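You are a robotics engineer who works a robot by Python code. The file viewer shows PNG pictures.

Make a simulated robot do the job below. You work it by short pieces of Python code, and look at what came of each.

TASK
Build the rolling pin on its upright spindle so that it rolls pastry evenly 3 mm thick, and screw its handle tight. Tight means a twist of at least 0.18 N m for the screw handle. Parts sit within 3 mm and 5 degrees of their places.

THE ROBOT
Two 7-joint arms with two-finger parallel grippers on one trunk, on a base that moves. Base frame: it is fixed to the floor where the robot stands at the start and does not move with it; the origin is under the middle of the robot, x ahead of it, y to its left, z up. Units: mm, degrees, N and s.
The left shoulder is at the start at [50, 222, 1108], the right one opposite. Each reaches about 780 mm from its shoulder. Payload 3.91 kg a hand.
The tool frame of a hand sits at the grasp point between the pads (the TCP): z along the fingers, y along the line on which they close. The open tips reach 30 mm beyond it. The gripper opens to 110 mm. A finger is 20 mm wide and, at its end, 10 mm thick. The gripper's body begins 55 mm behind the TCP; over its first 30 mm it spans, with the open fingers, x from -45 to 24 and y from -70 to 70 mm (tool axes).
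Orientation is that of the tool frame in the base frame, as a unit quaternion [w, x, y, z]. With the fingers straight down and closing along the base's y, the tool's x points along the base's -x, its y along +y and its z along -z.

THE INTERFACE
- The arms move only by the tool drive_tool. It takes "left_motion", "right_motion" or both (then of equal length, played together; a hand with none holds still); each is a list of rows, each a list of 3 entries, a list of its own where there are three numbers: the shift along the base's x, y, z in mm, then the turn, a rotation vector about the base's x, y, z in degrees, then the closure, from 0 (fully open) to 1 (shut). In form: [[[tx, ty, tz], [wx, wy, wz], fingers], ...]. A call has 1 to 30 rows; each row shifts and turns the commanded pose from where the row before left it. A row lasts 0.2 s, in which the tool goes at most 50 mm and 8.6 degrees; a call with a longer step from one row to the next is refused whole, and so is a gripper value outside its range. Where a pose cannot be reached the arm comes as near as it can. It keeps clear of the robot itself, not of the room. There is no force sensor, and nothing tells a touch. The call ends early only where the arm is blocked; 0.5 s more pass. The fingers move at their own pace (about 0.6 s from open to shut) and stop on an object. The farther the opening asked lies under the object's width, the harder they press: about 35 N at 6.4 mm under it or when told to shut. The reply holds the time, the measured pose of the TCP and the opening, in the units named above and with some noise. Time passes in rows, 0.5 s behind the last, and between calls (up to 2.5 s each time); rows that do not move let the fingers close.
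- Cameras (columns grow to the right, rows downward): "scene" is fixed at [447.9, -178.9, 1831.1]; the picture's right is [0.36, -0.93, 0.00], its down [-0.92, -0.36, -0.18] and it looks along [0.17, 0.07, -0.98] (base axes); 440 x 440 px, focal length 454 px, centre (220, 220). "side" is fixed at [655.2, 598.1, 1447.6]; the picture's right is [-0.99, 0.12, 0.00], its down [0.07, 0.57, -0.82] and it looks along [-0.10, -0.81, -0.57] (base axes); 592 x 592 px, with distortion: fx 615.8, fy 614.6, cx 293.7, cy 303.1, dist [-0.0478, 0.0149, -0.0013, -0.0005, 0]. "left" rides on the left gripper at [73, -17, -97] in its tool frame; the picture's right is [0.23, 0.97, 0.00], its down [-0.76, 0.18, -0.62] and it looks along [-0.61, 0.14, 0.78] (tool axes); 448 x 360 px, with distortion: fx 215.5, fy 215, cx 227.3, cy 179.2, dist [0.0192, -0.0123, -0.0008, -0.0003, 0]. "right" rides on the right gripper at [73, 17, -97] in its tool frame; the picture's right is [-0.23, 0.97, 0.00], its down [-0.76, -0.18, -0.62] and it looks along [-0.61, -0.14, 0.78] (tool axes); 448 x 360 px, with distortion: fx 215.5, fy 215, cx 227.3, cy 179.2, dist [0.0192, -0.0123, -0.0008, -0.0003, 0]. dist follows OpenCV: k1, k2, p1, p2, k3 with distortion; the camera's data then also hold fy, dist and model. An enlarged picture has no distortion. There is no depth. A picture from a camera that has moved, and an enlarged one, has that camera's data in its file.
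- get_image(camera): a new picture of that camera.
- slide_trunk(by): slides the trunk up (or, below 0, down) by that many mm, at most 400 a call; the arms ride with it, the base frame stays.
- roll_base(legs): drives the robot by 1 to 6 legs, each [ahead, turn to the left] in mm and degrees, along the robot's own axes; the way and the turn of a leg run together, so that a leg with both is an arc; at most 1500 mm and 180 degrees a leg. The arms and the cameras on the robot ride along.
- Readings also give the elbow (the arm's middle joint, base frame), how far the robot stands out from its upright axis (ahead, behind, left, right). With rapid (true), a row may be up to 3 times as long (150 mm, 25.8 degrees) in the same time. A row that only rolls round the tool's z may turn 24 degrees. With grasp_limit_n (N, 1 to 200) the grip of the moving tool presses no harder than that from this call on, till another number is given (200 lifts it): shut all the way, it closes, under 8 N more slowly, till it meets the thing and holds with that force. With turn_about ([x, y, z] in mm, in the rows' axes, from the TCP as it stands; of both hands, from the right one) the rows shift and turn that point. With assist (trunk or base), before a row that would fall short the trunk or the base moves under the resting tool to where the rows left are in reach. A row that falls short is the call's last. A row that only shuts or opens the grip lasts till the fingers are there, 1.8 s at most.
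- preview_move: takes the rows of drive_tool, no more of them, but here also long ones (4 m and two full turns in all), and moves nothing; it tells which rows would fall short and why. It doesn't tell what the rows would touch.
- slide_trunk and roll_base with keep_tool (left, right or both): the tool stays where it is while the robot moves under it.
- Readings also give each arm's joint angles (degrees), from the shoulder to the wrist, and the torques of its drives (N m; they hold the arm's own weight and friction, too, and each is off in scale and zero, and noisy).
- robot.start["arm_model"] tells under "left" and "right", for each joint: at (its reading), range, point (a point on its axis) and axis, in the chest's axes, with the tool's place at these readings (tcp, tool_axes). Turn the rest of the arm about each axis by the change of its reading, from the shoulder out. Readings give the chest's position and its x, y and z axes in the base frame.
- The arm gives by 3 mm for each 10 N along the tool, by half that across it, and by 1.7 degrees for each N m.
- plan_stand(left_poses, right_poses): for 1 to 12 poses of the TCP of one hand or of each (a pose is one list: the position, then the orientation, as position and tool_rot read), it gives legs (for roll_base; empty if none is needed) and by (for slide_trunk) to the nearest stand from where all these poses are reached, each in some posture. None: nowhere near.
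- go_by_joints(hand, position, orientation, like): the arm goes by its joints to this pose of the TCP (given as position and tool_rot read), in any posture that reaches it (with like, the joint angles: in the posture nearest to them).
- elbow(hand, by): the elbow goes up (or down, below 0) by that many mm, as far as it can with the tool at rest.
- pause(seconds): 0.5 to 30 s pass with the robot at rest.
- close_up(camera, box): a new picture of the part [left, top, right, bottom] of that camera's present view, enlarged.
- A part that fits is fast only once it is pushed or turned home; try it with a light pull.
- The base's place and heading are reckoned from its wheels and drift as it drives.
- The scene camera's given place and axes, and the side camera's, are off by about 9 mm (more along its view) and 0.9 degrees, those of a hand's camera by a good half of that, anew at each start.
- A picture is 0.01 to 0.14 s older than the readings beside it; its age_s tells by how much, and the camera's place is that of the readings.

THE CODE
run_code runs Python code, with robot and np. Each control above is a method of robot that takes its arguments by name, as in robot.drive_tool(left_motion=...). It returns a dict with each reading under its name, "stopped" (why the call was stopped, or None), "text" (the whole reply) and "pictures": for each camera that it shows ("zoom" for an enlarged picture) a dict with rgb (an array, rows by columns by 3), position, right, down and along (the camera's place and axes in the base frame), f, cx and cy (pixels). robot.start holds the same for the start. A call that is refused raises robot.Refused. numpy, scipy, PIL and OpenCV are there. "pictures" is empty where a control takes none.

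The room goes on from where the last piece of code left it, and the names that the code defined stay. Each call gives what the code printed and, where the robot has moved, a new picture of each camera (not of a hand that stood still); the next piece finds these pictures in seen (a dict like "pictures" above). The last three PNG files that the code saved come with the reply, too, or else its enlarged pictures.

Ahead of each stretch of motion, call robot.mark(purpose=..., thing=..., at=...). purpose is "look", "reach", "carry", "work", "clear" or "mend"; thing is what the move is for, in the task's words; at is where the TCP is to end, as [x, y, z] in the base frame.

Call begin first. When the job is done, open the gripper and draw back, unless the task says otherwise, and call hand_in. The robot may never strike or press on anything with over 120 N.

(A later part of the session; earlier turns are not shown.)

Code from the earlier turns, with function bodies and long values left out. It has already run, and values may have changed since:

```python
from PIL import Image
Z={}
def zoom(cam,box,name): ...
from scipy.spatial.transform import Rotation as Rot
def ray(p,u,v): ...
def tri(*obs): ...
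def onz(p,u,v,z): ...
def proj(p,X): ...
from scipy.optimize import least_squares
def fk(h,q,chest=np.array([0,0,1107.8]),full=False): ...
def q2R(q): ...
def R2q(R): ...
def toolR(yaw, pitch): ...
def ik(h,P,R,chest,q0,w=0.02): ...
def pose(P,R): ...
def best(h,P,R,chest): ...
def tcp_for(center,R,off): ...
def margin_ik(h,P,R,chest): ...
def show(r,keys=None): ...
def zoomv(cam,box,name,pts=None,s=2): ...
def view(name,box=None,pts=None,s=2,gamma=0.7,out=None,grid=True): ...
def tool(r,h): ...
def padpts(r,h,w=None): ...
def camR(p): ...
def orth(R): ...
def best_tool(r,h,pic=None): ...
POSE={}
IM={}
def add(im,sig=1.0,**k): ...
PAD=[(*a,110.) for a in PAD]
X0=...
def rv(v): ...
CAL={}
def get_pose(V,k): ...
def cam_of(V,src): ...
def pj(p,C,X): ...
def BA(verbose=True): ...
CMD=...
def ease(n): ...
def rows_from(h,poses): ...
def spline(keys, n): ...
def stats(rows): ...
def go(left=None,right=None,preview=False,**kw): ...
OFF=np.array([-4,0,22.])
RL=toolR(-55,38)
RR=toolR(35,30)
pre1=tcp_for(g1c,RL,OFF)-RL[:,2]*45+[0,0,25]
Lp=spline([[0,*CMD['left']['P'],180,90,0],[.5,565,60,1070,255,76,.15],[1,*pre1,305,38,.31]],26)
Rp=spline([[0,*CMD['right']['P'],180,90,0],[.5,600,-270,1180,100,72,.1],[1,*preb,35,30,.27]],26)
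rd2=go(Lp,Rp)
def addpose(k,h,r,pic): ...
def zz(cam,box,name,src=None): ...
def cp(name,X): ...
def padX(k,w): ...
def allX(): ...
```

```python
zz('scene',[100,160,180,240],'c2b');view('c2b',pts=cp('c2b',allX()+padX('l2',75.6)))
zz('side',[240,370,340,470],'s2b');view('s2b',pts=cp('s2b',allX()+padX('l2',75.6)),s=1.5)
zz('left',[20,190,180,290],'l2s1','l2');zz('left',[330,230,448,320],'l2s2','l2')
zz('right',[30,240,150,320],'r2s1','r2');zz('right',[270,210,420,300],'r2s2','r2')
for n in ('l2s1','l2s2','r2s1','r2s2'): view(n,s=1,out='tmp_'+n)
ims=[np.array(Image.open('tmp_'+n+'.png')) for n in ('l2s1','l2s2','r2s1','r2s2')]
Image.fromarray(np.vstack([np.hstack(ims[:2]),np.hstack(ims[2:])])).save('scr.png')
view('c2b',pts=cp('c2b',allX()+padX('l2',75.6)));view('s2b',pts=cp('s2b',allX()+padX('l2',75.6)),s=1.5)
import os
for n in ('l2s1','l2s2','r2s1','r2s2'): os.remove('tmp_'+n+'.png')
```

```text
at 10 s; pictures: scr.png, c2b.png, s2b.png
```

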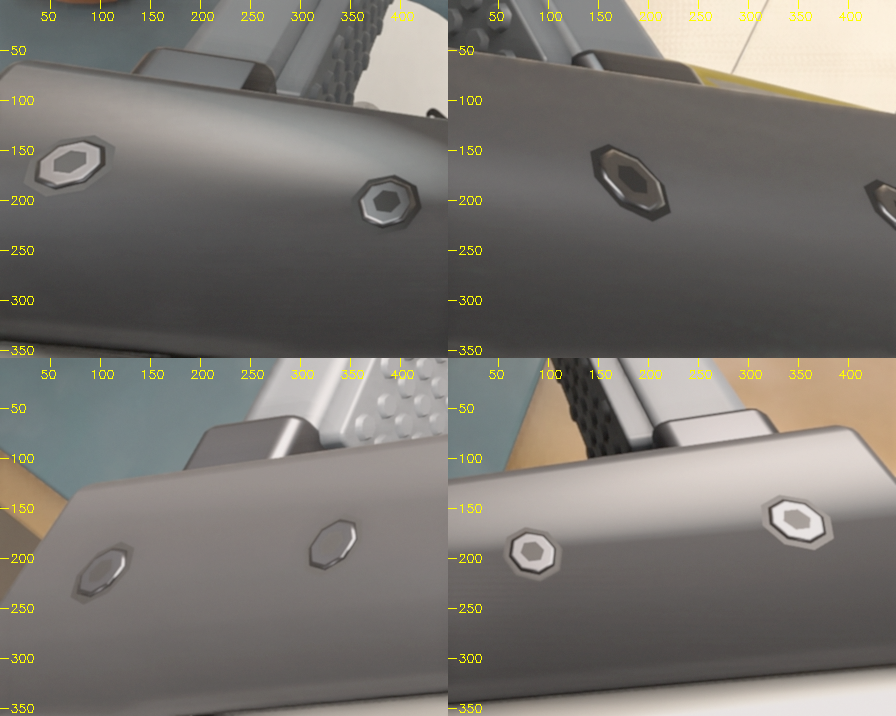

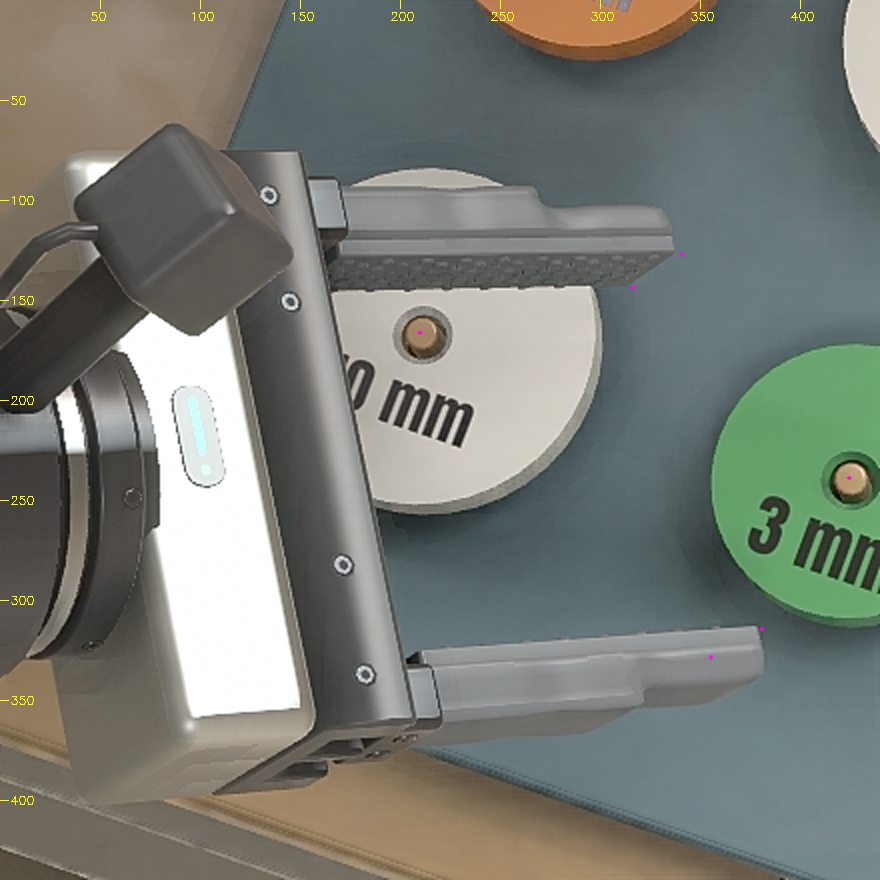

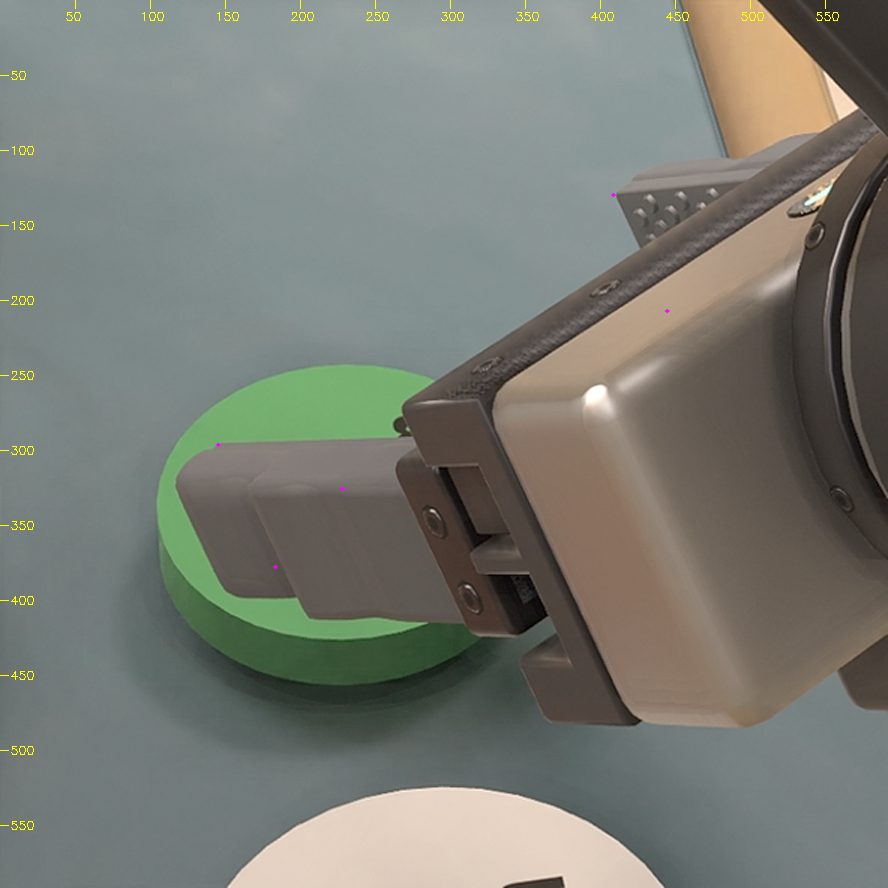

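```python
add('l2a',g1=(222.5,166.5));add('l2b',w1=(308,105.5),o2=(109,257.5))
add('r2a',g2=(179,51.5),o1=(256,76),o2=(107.5,145.5),w1=(185,179.5),w2=(29,252),g1=(103.5,297.5),col=(266,188.5),b1=(292.5,162.5),b2=(247.5,234),b4=(360.5,189))
add('r2b',bar=(157,71));add('s2a',tip=(210,139));add('c2b',w2=(211,166.5),g1=(425.5,240))
PAD+=[('s2a','r2',1,1,113.5,317,80.2),('s2a','r2',-1,1,152,358.5,80.2),('s2a','r2',1,-1,276.5,422,80.2),
('c2a','r2',1,1,299.5,83,80.2),('c2a','r2',-1,1,293.5,122.5,80.2),('c2a','r2',1,-1,77.5,133.5,80.2),
('c2b','l2',1,-1,337.5,125.5,75.6),('c2b','l2',-1,-1,313.5,142.5,75.6),('c2b','l2',1,1,378.5,313,75.6),('s2b','l2',1,1,410.5,129.5,75.6),
('l2a','l2',1,-1,86,119.5,75.6),('l2a','l2',1,1,398,184.5,75.6),('l2a','l2',-1,1,367,247,75.6),
('r2a','r2',1,-1,376.5,189,80.2),('r2a','r2',-1,-1,400.5,239,80.2),('r2b','r2',1,1,311.5,243.5,80.2)]
PAD=[a for a in PAD if not(a[0]=='rfb' and a[2]==-1)]
SCR=[('s2a','r2',2,305.5,38.5),('s2a','r2',1,347,60.5),('s2a','r2',-1,454,116),('s2a','r2',-2,499.5,140.5),
('c2a','r2',-2,160,303.5),('c2a','r2',-1,221,289.5),('c2a','r2',1,370,255),
('c2b','l2',-2,134.5,97.5),('c2b','l2',-1,145.5,150.5),('c2b','l2',1,172,282.5),('c2b','l2',2,182.5,337),
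('s2b','l2',-2,324,242),('s2b','l2',-1,403,192),
('l2s1','l2',-2,70,162),('l2s1','l2',-1,386.5,201),('l2s2','l2',1,184,180),
('r2s1','r2',-2,102,214),('r2s1','r2',-1,333,186),('r2s2','r2',1,84.5,194),('r2s2','r2',2,349,162.5)]
X0['scr']=[22,24,44,-66]
def scrres(V,C):
    s=V['scr'];o=[]
    for im,k,i,u,v in SCR:
        h,P,R=get_pose(V,k);X=P+R@np.array([s[0],np.sign(i)*s[abs(i)],s[3]])
        o.append((f'{im} scr{i}',(pj(Z[im],C[IM[im]],X)[0]-[u,v])/(2 if im[0] in 'lr' else 1)))
    return o
EXTRA=[scrres]
def allX(): return [CAL[k] for k in X0 if k!='scr']
V=BA()
```

```text
cost 48.07539931320113
side [-6.64 -0.93 -2.44  0.22 -0.42  0.24] +- [0.96 1.13 1.21 0.08 0.07 0.05]
scene [-8.79 -3.14 -7.14  0.01 -0.37 -0.48] +- [1.59 1.26 1.32 0.08 0.09 0.07]
left [-5.05  1.88 11.26  0.26 -0.11  0.39] +- [0.14 0.27 0.4  0.06 0.06 0.07]
right [ 1.47 -5.54  0.01 -0.43 -0.28  0.18] +- [0.14 0.28 0.42 0.06 0.06 0.06]
drift [ 3.1  -0.05  0.11] +- [0.81 1.3  0.11]
pad [-0.28  0.73 -0.08] +- [0.07 0.11 0.34]
p_l0 [-0.11  0.04  0.08  0.01  0.01 -0.  ] +- [0.44 0.46 0.38 0.08 0.07 0.07]
p_l1 [ 0.12 -0.06 -0.3  -0.02  0.   -0.01] +- [0.38 0.43 0.37 0.07 0.07 0.07]
p_r0 [ 0.16 -0.04 -0.22  0.   -0.02 -0.01] +- [0.44 0.46 0.38 0.07 0.07 0.07]
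p_r1 [-0.05  0.09  0.06  0.03  0.    0.  ] +- [0.45 0.43 0.44 0.06 0.06 0.07]
p_l2 [-0.04  0.06 -0.19  0.   -0.01  0.  ] +- [0.34 0.4  0.39 0.07 0.07 0.07]
p_r2 [-0.16 -0.18  0.54  0.06  0.03  0.05] +- [0.41 0.42 0.42 0.07 0.07 0.06]
g1 [615.72   7.45 833.64] +- [0.4  0.42 0.54]
g2 [810.6  111.64 833.64] +- [0.55 0.53 0.55]
o1 [815.03  17.25 833.66] +- [0.59 0.56 0.55]
o2 [710.92 106.96 833.7 ] +- [0.49 0.5  0.55]
w1 [715.44  12.24 833.65] +- [0.48 0.47 0.55]
w2 [611.16 101.97 833.65] +- [0.47 0.52 0.55]
tip [ 731.73 -121.53 1125.94] +- [0.38 0.46 0.49]
col [ 731.81 -121.54  891.71] +- [0.43 0.42 0.58]
bar [ 808.58 -257.96 1013.49] +- [0.49 0.48 0.54]
han [ 581.83 -324.59  891.02] +- [0.61 0.79 1.03]
mc [ 554.5  -359.16  812.36] +- [0.69 0.94 1.24]
b1 [757.77 -93.18 858.62] +- [0.48 0.5  0.55]
b2 [702.96 -95.55 858.63] +- [0.47 0.49 0.55]
b3 [ 705.95 -149.93  858.62] +- [0.51 0.57 0.56]
b4 [ 760.47 -148.    858.54] +- [0.5  0.55 0.55]
scr [ 23.65  25.19  45.88 -63.95] +- [0.15 0.1  0.14 0.41]
  big prior scene [-2.2 -0.8 -1.   0.  -0.7 -1. ]
  big prior left [-1.7  0.6  2.3  0.7 -0.3  1.1]
  big r2a b4 [-2.2 -1. ]
  big lfa padl1-1 [4.1]
  big rfb padl-11 [2.5]
at 10 s; pictures: none, as the robot has not moved
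```

```python
from scipy.ndimage import map_coordinates, gaussian_filter
def circ(c,r,th,R=np.eye(3)): return np.array(c)+r*(np.outer(np.cos(th),R[:,0])+np.outer(np.sin(th),R[:,1]))
def edge_pts(name,uv,nrm,k=5,sm=0.8,thr=3):
    im=gaussian_filter(Z[name]['rgb'].astype(float),(sm,sm,0));ts=np.arange(-k,k+.01,.25);out=[];ok=[]
    H,W=im.shape[:2]
    for p,n in zip(uv,nrm):
        q=p+np.outer(ts,n)
        if q[:,0].min()<2 or q[:,1].min()<2 or q[:,0].max()>W-2 or q[:,1].max()>H-2: out.append(p);ok.append(False);continue
        pr=np.stack([map_coordinates(im[...,c],[q[:,1]-.5,q[:,0]-.5],order=1) for c in range(3)],1)
        g=np.zeros(len(ts));g[2:-2]=np.linalg.norm(pr[4:]-pr[:-4],axis=1);i=g.argmax()
        w=np.clip(g-0.7*g[i],0,None)*(np.abs(ts-ts[i])<2.5)
        out.append(p+n*((w@ts)/max(w.sum(),1e-9)));ok.append(g[i]>thr and 2<i<len(ts)-3)
    return np.array(out),np.array(ok)
def fit_circle(views,c,r,fix=(),k=5,R=np.eye(3),iters=3,n=72,quiet=False):
    # views: name or (name, th0, th1)
    x=np.array([*c,r],float);free=[i for i in range(4) if i not in fix]
    for it in range(iters):
        D=[]
        for v in views:
            nm,a,b=(v,0,360) if isinstance(v,str) else v
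            th=np.radians(np.linspace(a,b,n,endpoint=False));uv=cp(nm,circ(x[:3],x[3],th,R));t=cp(nm,circ(x[:3],x[3],th+.01,R))-uv
            t/=np.linalg.norm(t,axis=1)[:,None];nr=np.stack([t[:,1],-t[:,0]],1)
            e,ok=edge_pts(nm,uv,nr,k if it==0 else max(3,k/2));D.append((nm,th[ok],e[ok],nr[ok]))
        def f(y):
            z=x.copy();z[free]=y
            return np.concatenate([((cp(nm,circ(z[:3],z[3],th,R))-e)*nr).sum(1) for nm,th,e,nr in D])
        s=least_squares(f,x[free],loss='cauchy',f_scale=.7);x[free]=s.x
    if not quiet: print(x.round(2),'med res',np.median(np.abs(s.fun)).round(2),len(s.fun))
    return x
print('g1 top');G1=fit_circle(['l2a','s_g1','c_g1','r2a'],CAL['g1']-[0,0,2],27,k=8)
print('g1 bottom');fit_circle([('s_g1',40,150)],[*G1[:2],G1[2]-10],G1[3],fix=(0,1,3),k=6)
print('g2 top');G2=fit_circle(['s_g2','c_rings','r2a','l1'],CAL['g2']-[0,0,2],27,k=8)
print('g2 bottom');fit_circle([('s_g2',50,160)],[*G2[:2],G2[2]-10],G2[3],fix=(0,1,3),k=6)
print('o2');fit_circle(['s_rings','c_rings','l2b'],CAL['o2']-[0,0,2],30,k=8)
print('w1');fit_circle(['s_rings','c_rings','l2b'],CAL['w1']-[0,0,2],34,k=8)
print('barrel top');BT=fit_circle(['s_tops','c_barrel','r2b'],CAL['bar'],23,k=10)
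print('barrel bottom');fit_circle([('s_base',70,170),('c_barrel',130,240),('r2b',170,280)],[*BT[:2],813],BT[3],fix=(3,),k=10)
print('collar');CO=fit_circle(['s_base','c_spin','r2a'],CAL['col'],17,k=6)
print('g1 chamfer');fit_circle(['l2a','s_g1','c_g1'],G1[:3],5.7,k=3,fix=(2,))
print('bar chamfer');fit_circle(['c_barrel','r2b'],BT[:3],6.3,k=3,fix=(2,))
print('bar hole');fit_circle(['c_barrel'],BT[:3]-[0,0,2],4.5,k=3,fix=(2,))
print('tip flat');fit_circle(['c_spin','s_tops'],CAL['tip'],2.9,k=3)
th=np.radians(np.arange(0,360,10))
view('s_g1',box=[120,150,460,450],pts=cp('s_g1',np.vstack([circ(G1[:3],G1[3],th),circ(G1[:3]-[0,0,10],G1[3],th),circ([*G1[:2],812.5],G1[3],th)])),s=3)
view('s_tops',box=[360,50,480,170],s=8,gamma=1)
```

```text
g1 top
[615.56   7.63 831.88  28.92] med res 0.22 284
g1 bottom
[615.56   7.63 821.82  28.92] med res 0.1 72
g2 top
[810.45 111.14 831.78  28.92] med res 0.15 285
g2 bottom
[810.45 111.14 821.8   28.92] med res 0.08 72
o2
[710.91 107.01 831.94  31.98] med res 0.35 214
w1
[715.37  12.23 831.74  35.98] med res 0.13 216
barrel top
[ 808.38 -257.83 1013.59   25.96] med res 0.19 216
barrel bottom
[ 808.48 -257.89  813.83   25.96] med res 0.16 213
collar
[ 731.98 -121.77  891.96   16.47] med res 0.33 194
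g1 chamfer
[615.58   7.53 831.88   6.2 ] med res 0.24 196
bar chamfer
[ 808.37 -257.78 1013.59    6.66] med res 0.19 120
bar hole
[ 808.27 -257.74 1011.59    4.73] med res 0.09 72
tip flat
[ 731.72 -121.53 1125.92    3.03] med res 0.27 143
at 10 s; pictures: s_g1.png, s_tops.png
```

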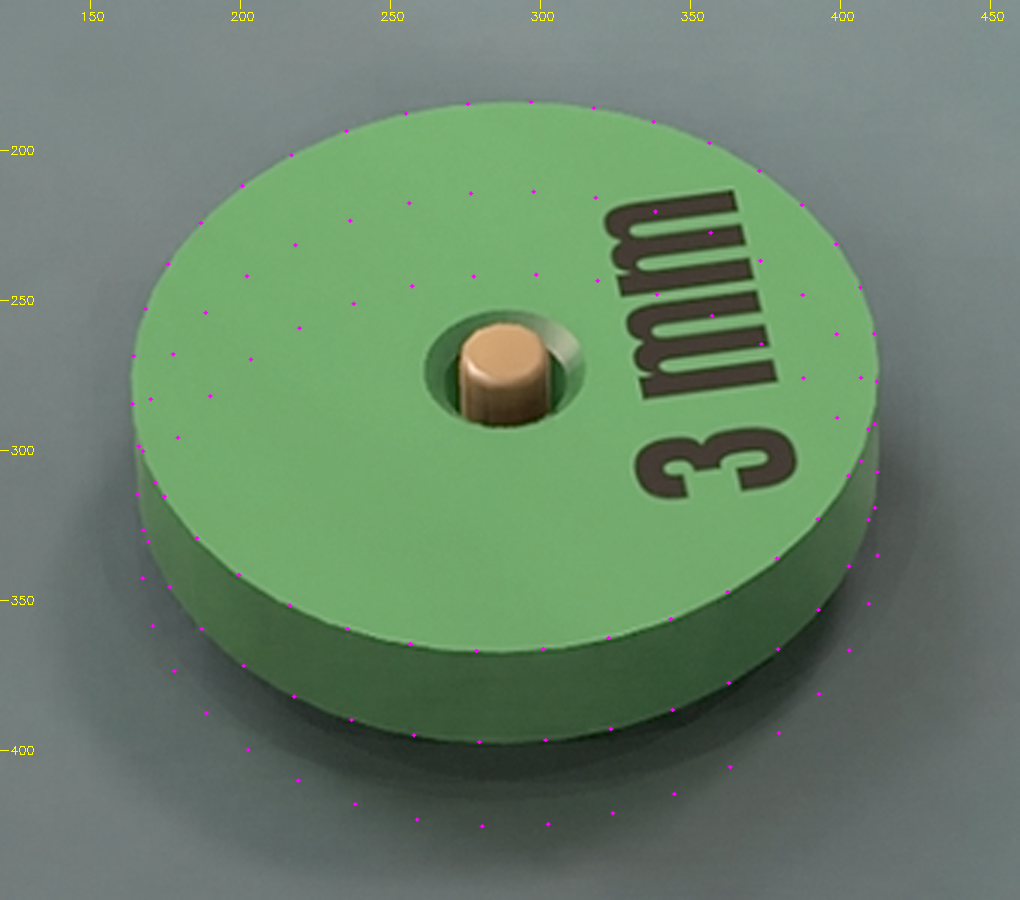

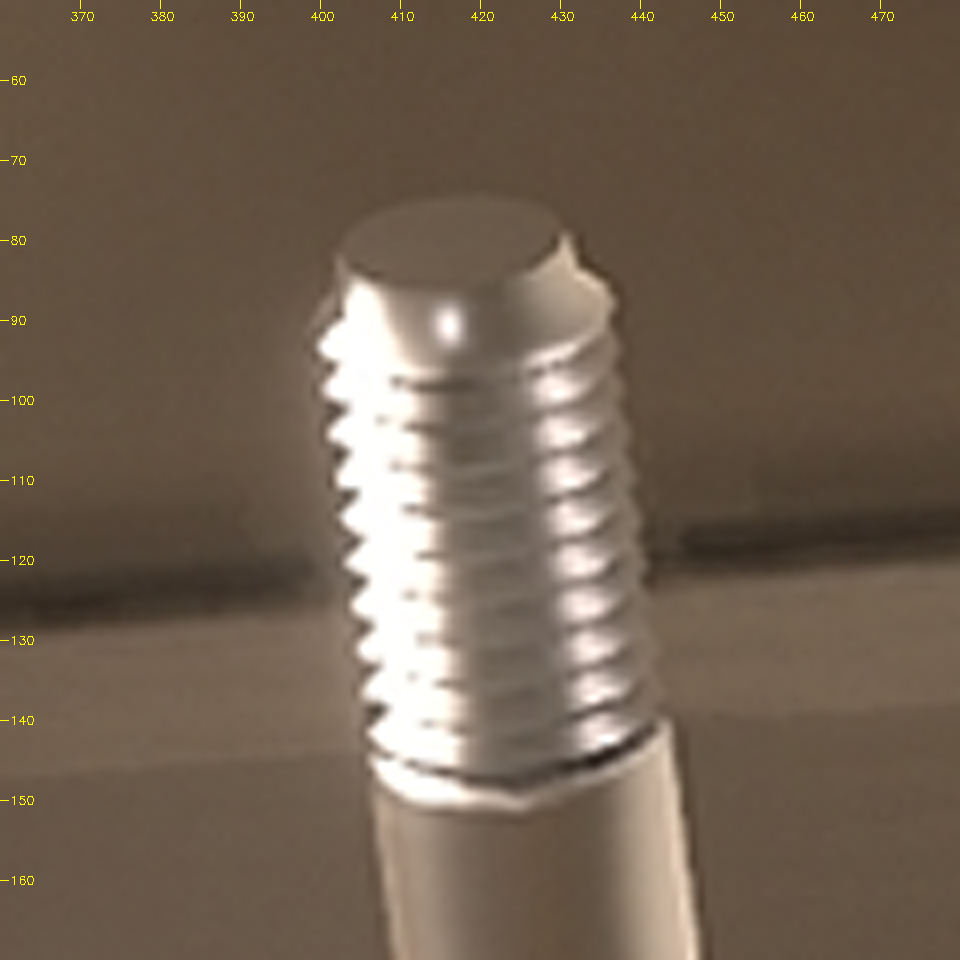

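```python
def line(h,P,n,R=None,g=None,e=True):
    P0,R0,g0=CMD[h]['P'],CMD[h]['R'],CMD[h]['g'];R=R0 if R is None else R;g=g0 if g is None else g
    w=Rot.from_matrix(R@R0.T).as_rotvec();ts=ease(n) if e else np.arange(1,n+1)/n
    return [(P0+(np.array(P)-P0)*t,Rot.from_rotvec(w*t).as_matrix()@R0,g0+(g-g0)*t) for t in ts]
g1c=np.array([*G1[:2],G1[2]-5]);T1=tcp_for(g1c,RL,OFF)+[0,0,.3];print(T1)
robot.mark(purpose='reach',thing='first 3 mm ring',at=[float(x) for x in T1])
ps=line('left',T1,7);ps+=[(T1,RL,.31),(T1,RL,1.0)]
rd3=go(left=ps)
```

```text
[607.03219408  19.81075028 843.87857067]
{'left_motion': (np.float64(12.5), np.float64(0.0), 9)}
stopped: None clock 12.2 chest [207.0, -0.1, 1205.9]
left [607.3  19.9 843.4] err [ 0.3  0.1 -0.5] [ 0.1   0.01 -0.12] w 56.0 q [39.2, 40.8, -80.3, 109.8, -156.5, 31.1, 28.5] tau [8.8, 1.35, 4.33, 4.28, -0.2, -0.64, 0.04]
right [ 736.  -306.9  990.4] err [ 0.3 -0.1  0.4] [-0.02 -0.05 -0.16] w 80.2 q [94.7, 73.6, -118.8, 100.4, -45.3, 9.1, -51.5] tau [5.87, -1.36, 4.19, 0.1, 0.08, -0.4, -0.05]
at 12 s; pictures: scene, left, side
```

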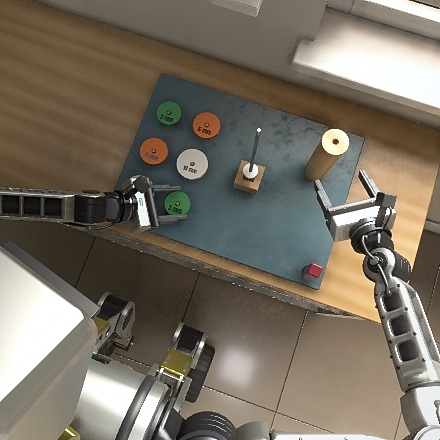

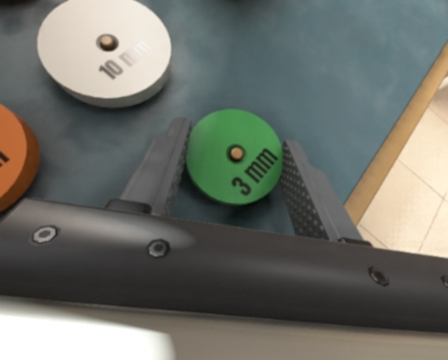

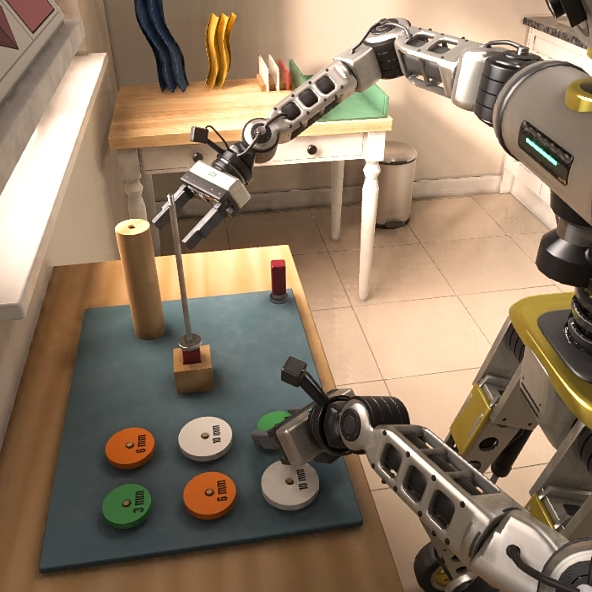

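```python
addpose('l3','left',rd3,seen['left']);zz('left',[170,95,310,215],'l3a','l3')
x=fit_circle(['l3a'],G1[:3],28.92,fix=(3,),k=5)
h,P,R=get_pose(CAL,'l3');print('ring top in tool',R.T@(x[:3]-P))
TIP=np.array([731.8,-121.6,1126.0])
dring=g1c-T1   # ring centre relative to TCP (base axes)
H1=TIP+[0,0,15]-dring
P0=CMD['left']['P']
def seq(keys,n,yaw,pitch,g):
    pts=np.array(keys,float);s=np.r_[0,np.cumsum(np.linalg.norm(np.diff(pts,axis=0),axis=1)**.8)]
    return spline([[s[i],*pts[i],yaw,pitch,g] for i in range(len(pts))],n)
ps=seq([P0,P0+[0,0,25],[650,-28,1050],[690,-73,1163],[715,-100,1170],H1],22,-55,38,1)
for p in ps: c=p[0]+dring;print(c.round(),round(np.linalg.norm((c-TIP)[:2])),end='; ')
go(left=ps,preview=True)
```

```text
[615.34   7.86 831.51  28.92] med res 0.24 68
ring top in tool [-0.20338442  0.04461066 18.3412859 ]
[616.   8. 828.] 174; [616.   8. 833.] 174; [616.   8. 841.] 174; [616.   8. 853.] 174; [617.   6. 871.] 172; [620.   2. 895.] 166; [626.  -4. 921.] 158; [633. -12. 949.] 147; [641. -21. 976.] 135; [ 650.  -30. 1003.] 123; [ 657.  -39. 1028.] 112; [ 664.  -46. 1053.] 101; [ 671.  -54. 1081.] 91; [ 678.  -63. 1107.] 80; [ 686.  -72. 1129.] 68; [ 695.  -82. 1144.] 54; [ 707.  -94. 1150.] 37; [ 719. -107. 1153.] 20; [ 726. -114. 1152.] 10; [ 729. -119. 1147.] 4; [ 731. -121. 1143.] 1; [ 732. -122. 1141.] 0; {'left_motion': (np.float64(29.9), np.float64(0.0), 22)}
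every row is in reach
at 12 s; pictures: scene, side, 057_zoom.png
```

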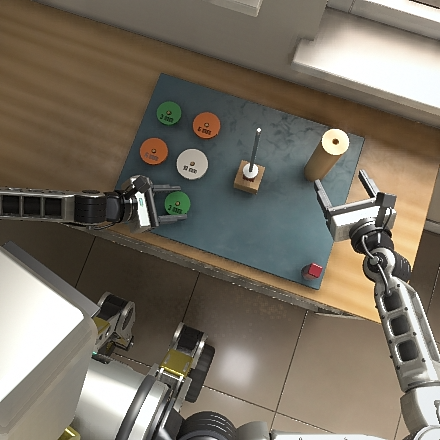

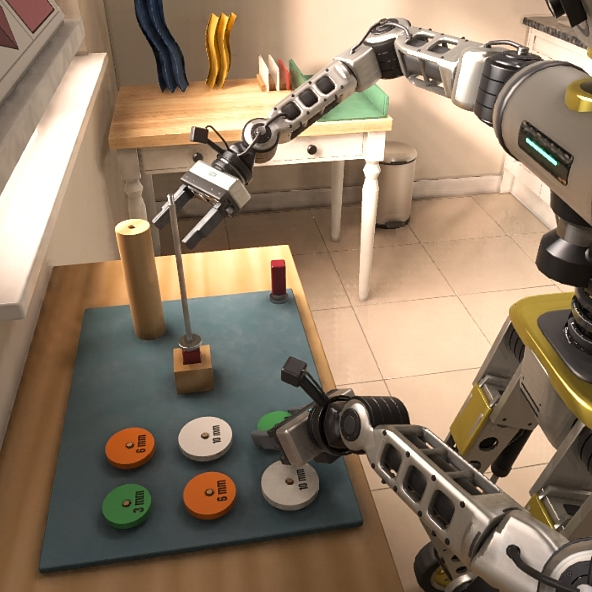

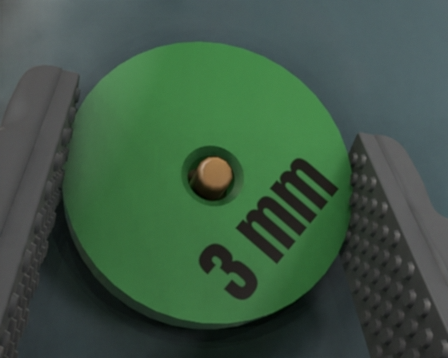

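```python
robot.mark(purpose='carry',thing='first 3 mm ring',at=[float(x) for x in H1])
rd4=go(left=ps)
addpose('l4','left',rd4,seen['left'] if 'left' not in rd4['pictures'] else rd4['pictures']['left'])
print(rd4['pictures'].keys())
```

```text
{'left_motion': (np.float64(29.9), np.float64(0.0), 22)}
stopped: None clock 17.8 chest [206.9, -0.1, 1206.3]
left [ 722.1 -108.5 1157.1] err [-1.2  0.9 -0.9] [ 0.11  0.03 -0.16] w 56.0 q [82.1, 12.9, -67.2, 91.3, -115.7, 62.1, 21.4] tau [13.76, -0.29, 6.13, 1.32, -0.35, -0.66, 0.03]
right [ 736.1 -307.1  990.5] err [ 0.4 -0.3  0.5] [-0.   -0.06 -0.2 ] w 80.2 q [94.5, 73.6, -118.6, 100.3, -45.2, 9.1, -51.6] tau [6.26, -0.83, 4.37, 0.32, 0.15, -0.37, -0.14]
dict_keys([])
at 18 s; pictures: scene, left, side
```

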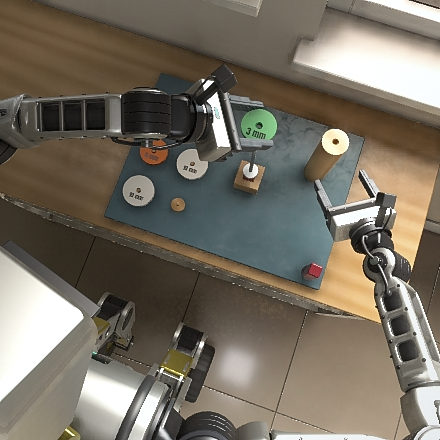

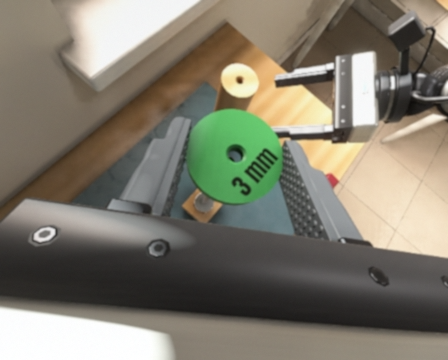

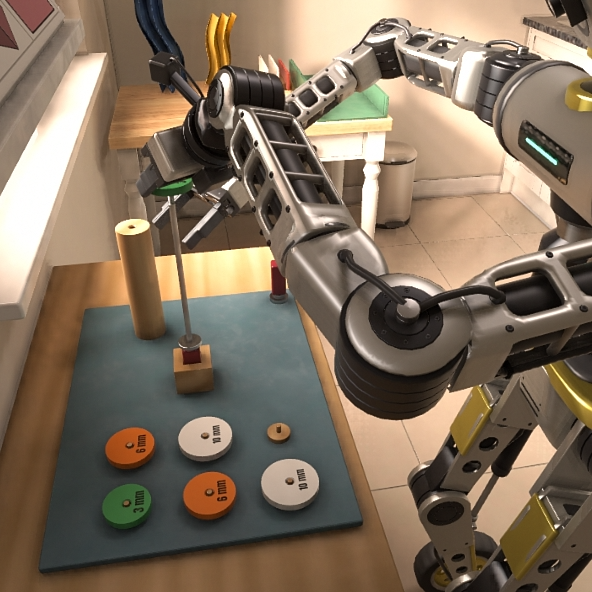

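```python
addpose('l4','left',rd4,seen['left']);print(POSE['l4'][1],POSE['l4'][1]-CMD['left']['P'])
zz('left',[170,95,310,235],'l4a','l4');zz('scene',[222,88,296,162],'c4a');zz('side',[125,140,225,240],'s4a')
h,P,R=get_pose(CAL,'l4');c0=P+R@np.array([-0.2,0.04,18.34]);print('kin',c0)
x=fit_circle(['l4a'],c0,28.92,fix=(3,),k=5);print('in tool',R.T@(x[:3]-P))
x2=fit_circle(['c4a'],c0,28.92,fix=(2,3),k=5)
x3=fit_circle(['c4a'],c0,6.2,fix=(2,3),k=5)
x4=fit_circle([('s4a',20,110)],c0-[0,0,10],28.92,fix=(1,3),k=5)
th=np.radians(np.arange(0,360,15))
for n in ('l4a','c4a','s4a'):
    view(n,pts=cp(n,np.vstack([circ(c0,28.92,th),circ(c0-[0,0,10],28.92,th),TIP,CO[:3],c0])),s=1.5 if n[0]=='s' else 2)
```

```text
[ 722.50914813 -108.48402997 1157.57671483] [-0.75971073  0.93223782 -0.41988064]
kin [ 730.66187061 -120.25249979 1146.11227267]
[ 730.76 -120.26 1146.01   28.92] med res 0.17 63
in tool [-0.240198   -0.0367889  18.44917385]
[ 730.15 -120.3  1146.11   28.92] med res 0.25 61
[ 730.3  -120.21 1146.11    6.2 ] med res 0.08 56
[ 731.27 -120.25 1135.62   28.92] med res 0.14 60
at 18 s; pictures: l4a.png, c4a.png, s4a.png
```

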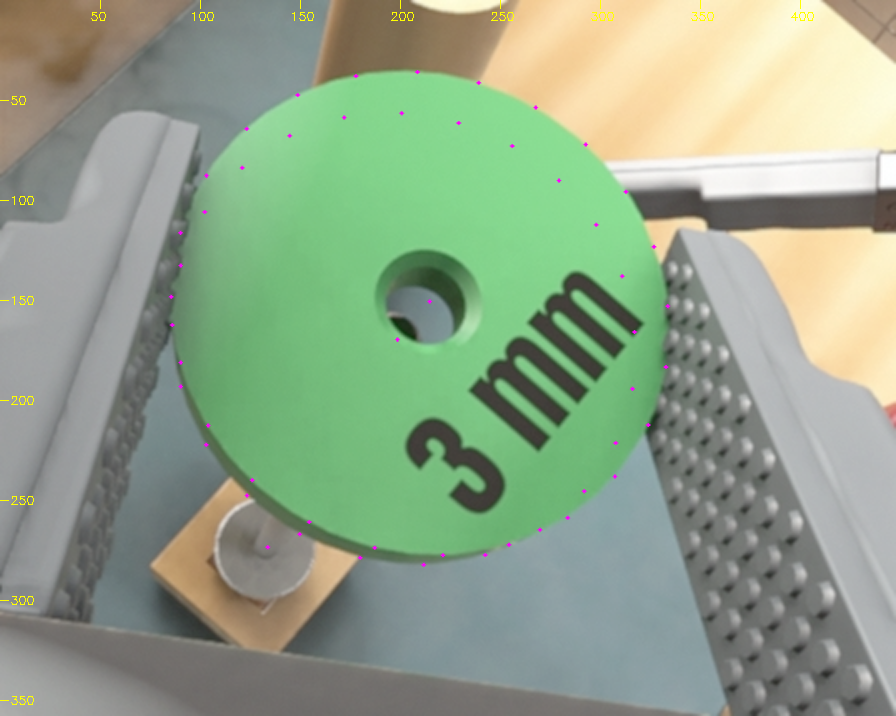

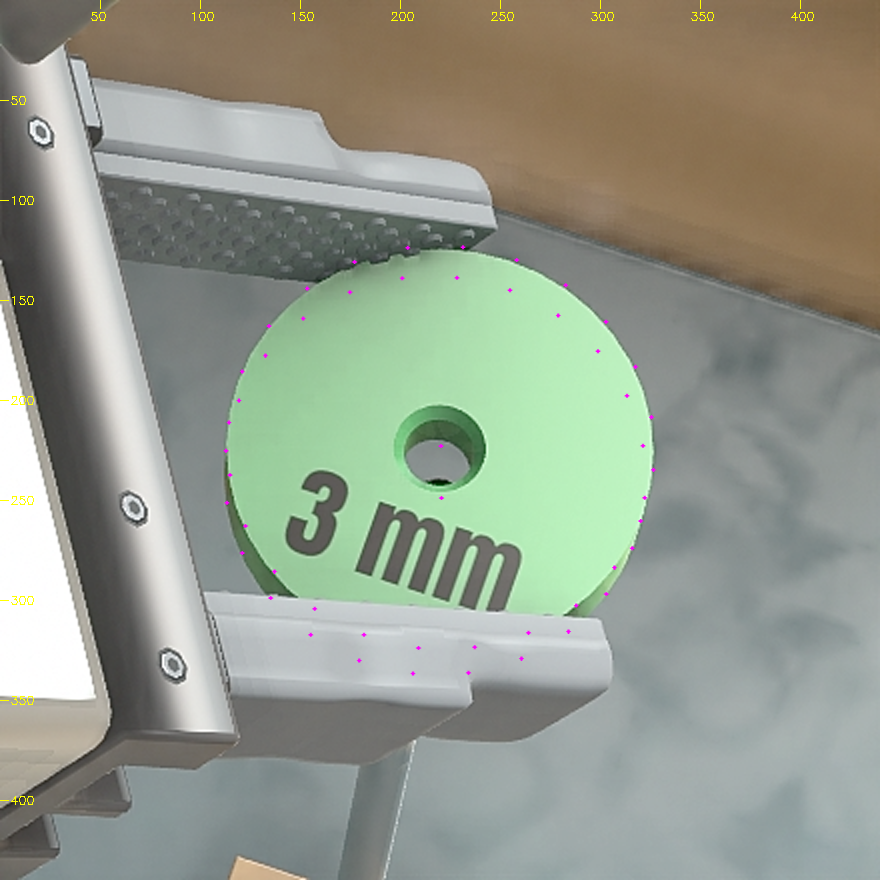

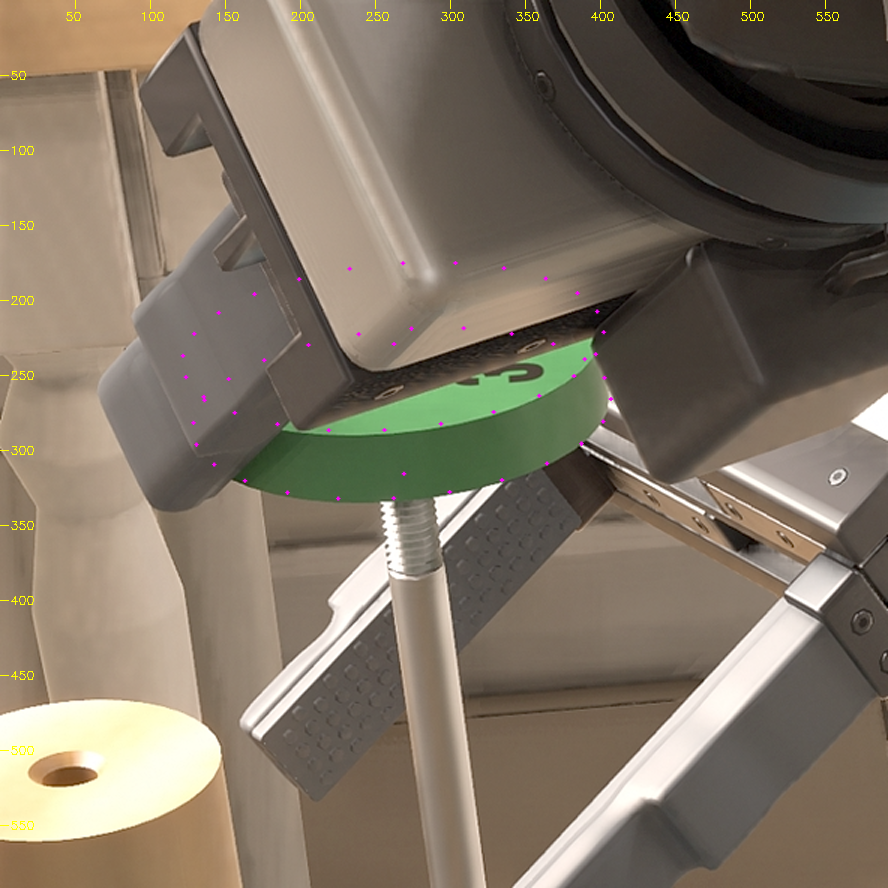

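```python
corr=np.array([1.0,-1.3,0])
ps=line('left',H1+corr+[0,0,-5],2,e=False);CM=dict(CMD['left'])
ps+=[(H1+corr+[0,0,-z],RL,1) for z in (9,13,18,24,32,40)]
robot.mark(purpose='carry',thing='first 3 mm ring',at=[float(x) for x in ps[-1][0]])
rd5=go(left=ps)
```

```text
{'left_motion': (np.float64(8.0), np.float64(0.0), 8)}
stopped: None clock 19.8 chest [207.0, -0.1, 1206.3]
left [ 724.2 -111.  1117.1] err [-0.  -0.3 -0.9] [ 0.13  0.03 -0.1 ] w 56.0 q [77.9, 13.4, -69.5, 91.8, -119.6, 58.7, 21.7] tau [14.21, -0.29, 6.21, 1.88, -0.3, -0.75, 0.01]
right [ 736.1 -307.1  990.5] err [ 0.5 -0.2  0.5] [-0.   -0.06 -0.2 ] w 80.2 q [94.5, 73.6, -118.6, 100.3, -45.2, 9.1, -51.6] tau [5.84, -0.9, 4.13, 0.35, 0.14, -0.41, -0.11]
at 20 s; pictures: scene, left, side
```

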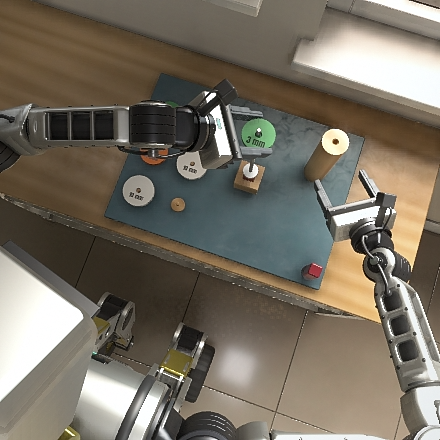

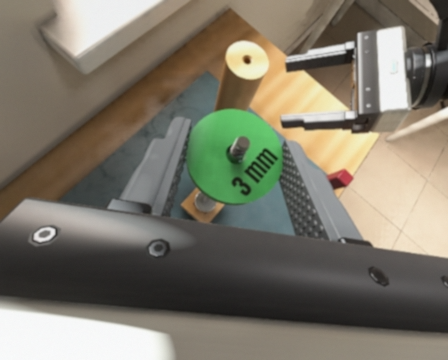

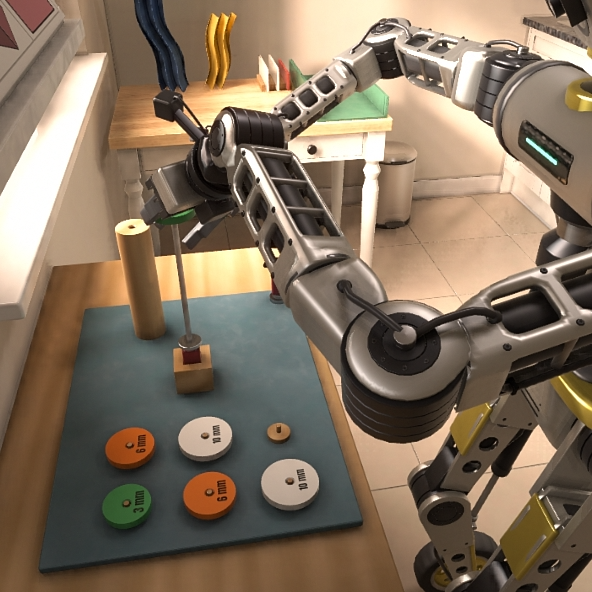

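```python
addpose('l5','left',rd5,seen['left']);zz('left',[170,95,310,235],'l5a','l5')
L1=np.array([731.9,-121.7,897.2])-dring+[0.2,-0.3,0.3]
ps=line('left',L1+[0,0,3],15)+[(L1+[0,0,1],RL,1),(L1,RL,1)]
robot.mark(purpose='carry',thing='first 3 mm ring',at=[float(x) for x in L1])
rd6=go(left=ps)
```

```text
{'left_motion': (np.float64(17.8), np.float64(0.0), 17)}
stopped: None clock 23.5 chest [206.8, -0.7, 1206.9]
left [ 722.6 -108.8  914.8] err [-0.9  1.   0.3] [ 0.06 -0.02 -0.13] w 56.0 q [57.6, 13.3, -79.3, 82.3, -136.4, 37.5, 19.0] tau [12.72, -1.45, 5.35, 3.67, -0.18, -0.82, 0.01]
right [ 735.9 -307.   990.4] err [ 0.2 -0.1  0.4] [-0.02 -0.03 -0.12] w 80.2 q [94.3, 73.5, -118.5, 100.3, -45.1, 9.1, -51.8] tau [5.69, -0.77, 4.43, 0.56, 0.12, -0.42, -0.08]
at 24 s; pictures: scene, left, side, 067_zoom.png
```

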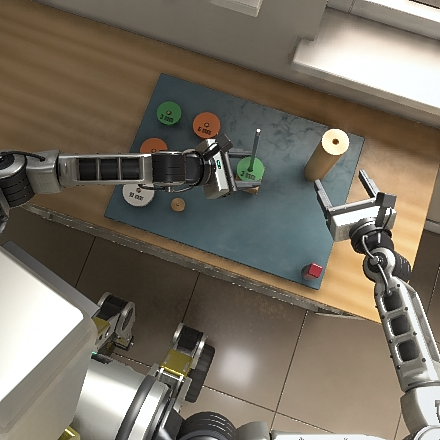

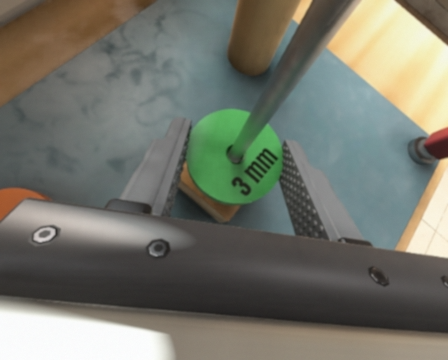

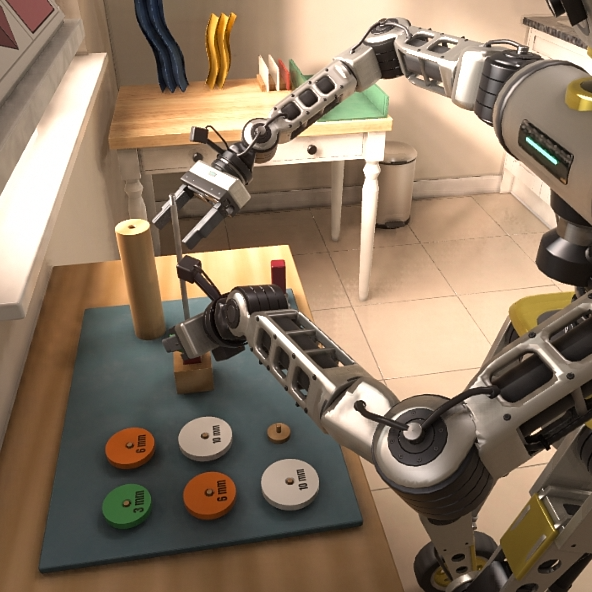

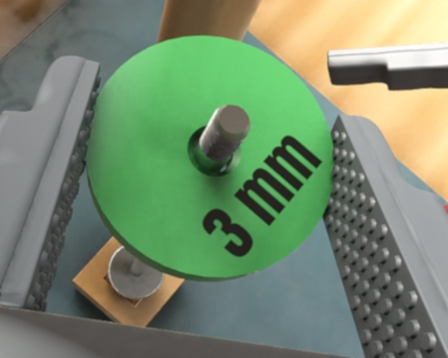

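```python
addpose('l6','left',rd6,seen['left']);zz('left',[170,95,310,235],'l6a','l6')
zz('right',[70,120,170,200],'r6a','r2');zz('scene',[215,122,289,196],'c6a')
x=fit_circle(['r6a','c6a'],[731.8,-121.6,902],28.92,fix=(3,),k=5)
for n in ('r6a','c6a','l6a'):
    view(n,pts=cp(n,np.vstack([circ([731.8,-121.6,902],28.92,th),TIP])))
```

```text
[ 730.64 -121.07  903.5    28.92] med res 0.27 120
at 24 s; pictures: r6a.png, c6a.png, l6a.png
```

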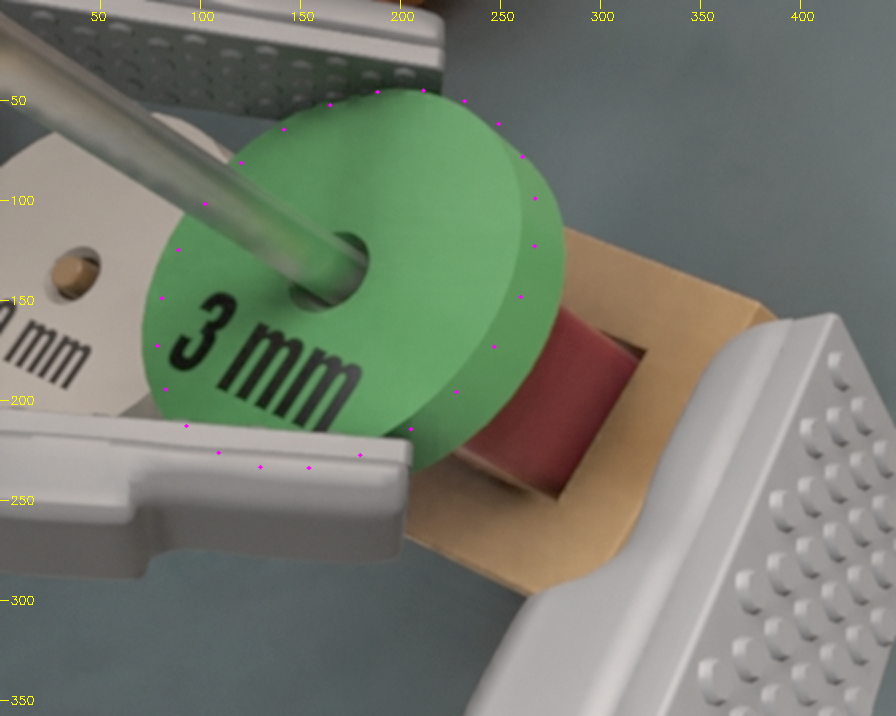

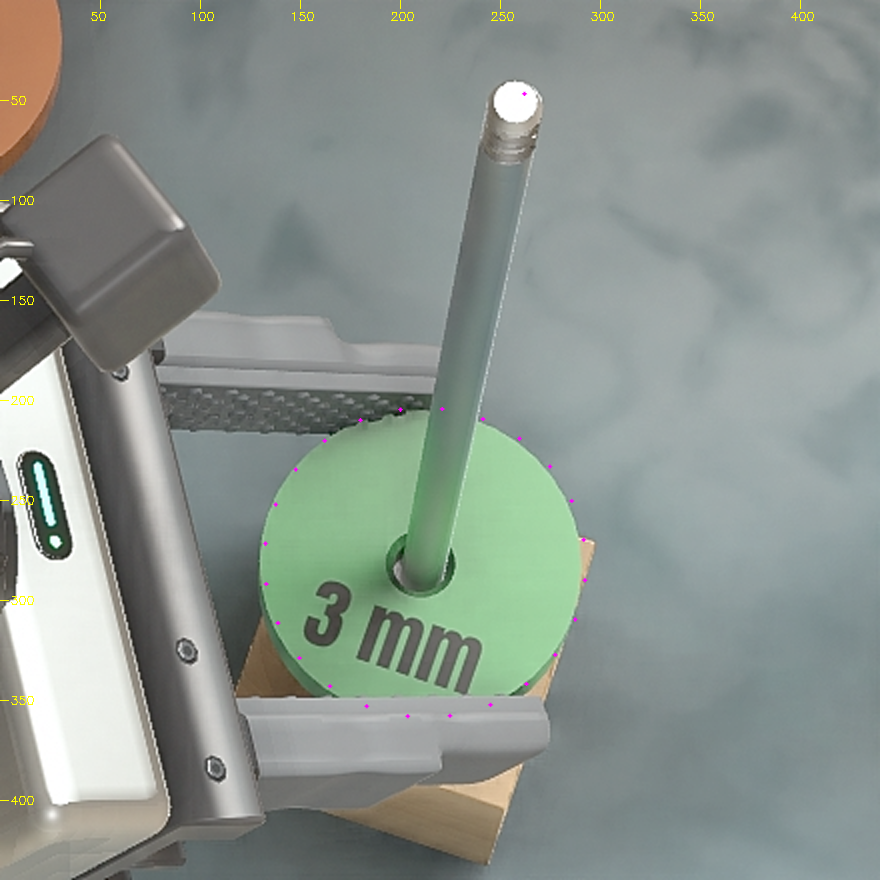

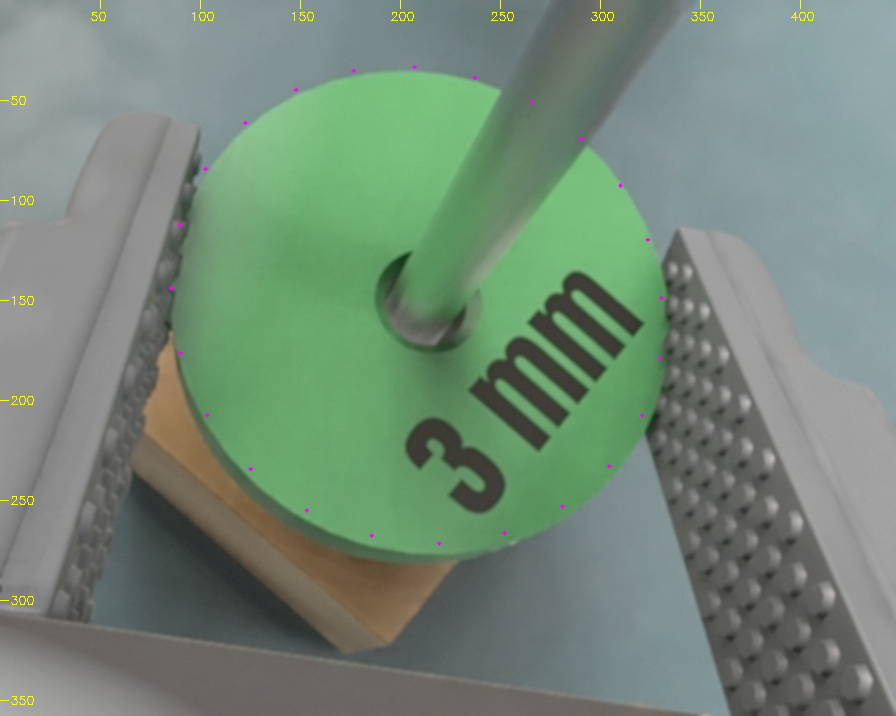

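```python
L1b=L1+[0.8,-0.7,-1.6]
robot.mark(purpose='carry',thing='first 3 mm ring',at=[float(x) for x in L1b])
r=go(left=[(L1b,RL,1),(L1b,RL,1)])
f_l=np.array([np.cos(np.radians(-55)),np.sin(np.radians(-55)),0])
g2c=np.array([*G2[:2],G2[2]-5]);T2=tcp_for(g2c,RL,OFF)+[0,0,.5]
pre2=T2-RL[:,2]*40+[0,0,22]
back=L1b-f_l*48+[0,0,26]
robot.mark(purpose='clear',thing='first 3 mm ring',at=[float(x) for x in back])
r=go(left=[(L1b,RL,.31)])
TB=tcp_for([808.4,-257.8,950],RR,[0,0,10])
Lp=seq([L1b,back,[715,30,948],pre2+[-12,-6,14],pre2],18,-55,38,.31)
Rp=line('right',TB,18)
for p in Lp: print(p[0].round(),end=' ')
go(Lp,Rp,preview=True)
```

```text
{'left_motion': (np.float64(1.9), np.float64(0.0), 2)}
stopped: None clock 24.0 chest [206.7, -0.7, 1206.9]
left [ 724.1 -109.2  913. ] err [-0.2  1.3  0.1] [ 0.14 -0.   -0.09] w 56.0 q [57.6, 13.1, -79.4, 81.7, -136.2, 37.3, 18.7] tau [13.57, -1.58, 5.0, 3.15, -0.09, -0.74, 0.02]
right [ 735.8 -307.   990.4] err [ 0.2 -0.1  0.4] [-0.02 -0.04 -0.11] w 80.2 q [94.3, 73.5, -118.5, 100.3, -45.1, 9.1, -51.8] tau [5.79, -0.82, 4.04, 0.51, 0.12, -0.41, -0.11]
{'left_motion': (np.float64(0.0), np.float64(0.0), 1)}
stopped: None clock 24.6 chest [206.8, -0.7, 1206.9]
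left [ 724.  -109.3  913.2] err [-0.4  1.2  0.3] [ 0.11 -0.01 -0.13] w 76.0 q [57.6, 13.1, -79.4, 81.8, -136.2, 37.3, 18.7] tau [12.98, -1.51, 5.24, 3.46, -0.16, -0.71, -0.01]
right [ 735.9 -307.   990.4] err [ 0.3 -0.1  0.4] [-0.02 -0.03 -0.11] w 80.2 q [94.3, 73.5, -118.5, 100.3, -45.1, 9.1, -51.8] tau [5.97, -0.64, 4.03, 0.13, 0.09, -0.42, -0.1]
[ 723. -109.  914.] [ 717. -105.  919.] [709. -97. 925.] [701. -86. 934.] [697. -69. 939.] [699. -48. 943.] [702. -24. 945.] [708.   1. 947.] [714.  25. 948.] [720.  48. 947.] [730.  73. 941.] [741.  98. 932.] [753. 120. 922.] [765. 137. 911.] [773. 144. 903.] [779. 148. 896.] [783. 149. 892.] [784. 149. 891.] {'left_motion': (np.float64(28.8), np.float64(0.0), 18), 'right_motion': (np.float64(6.4), np.float64(0.0), 18)}
every row is in reach
at 25 s; pictures: scene, left, side
```

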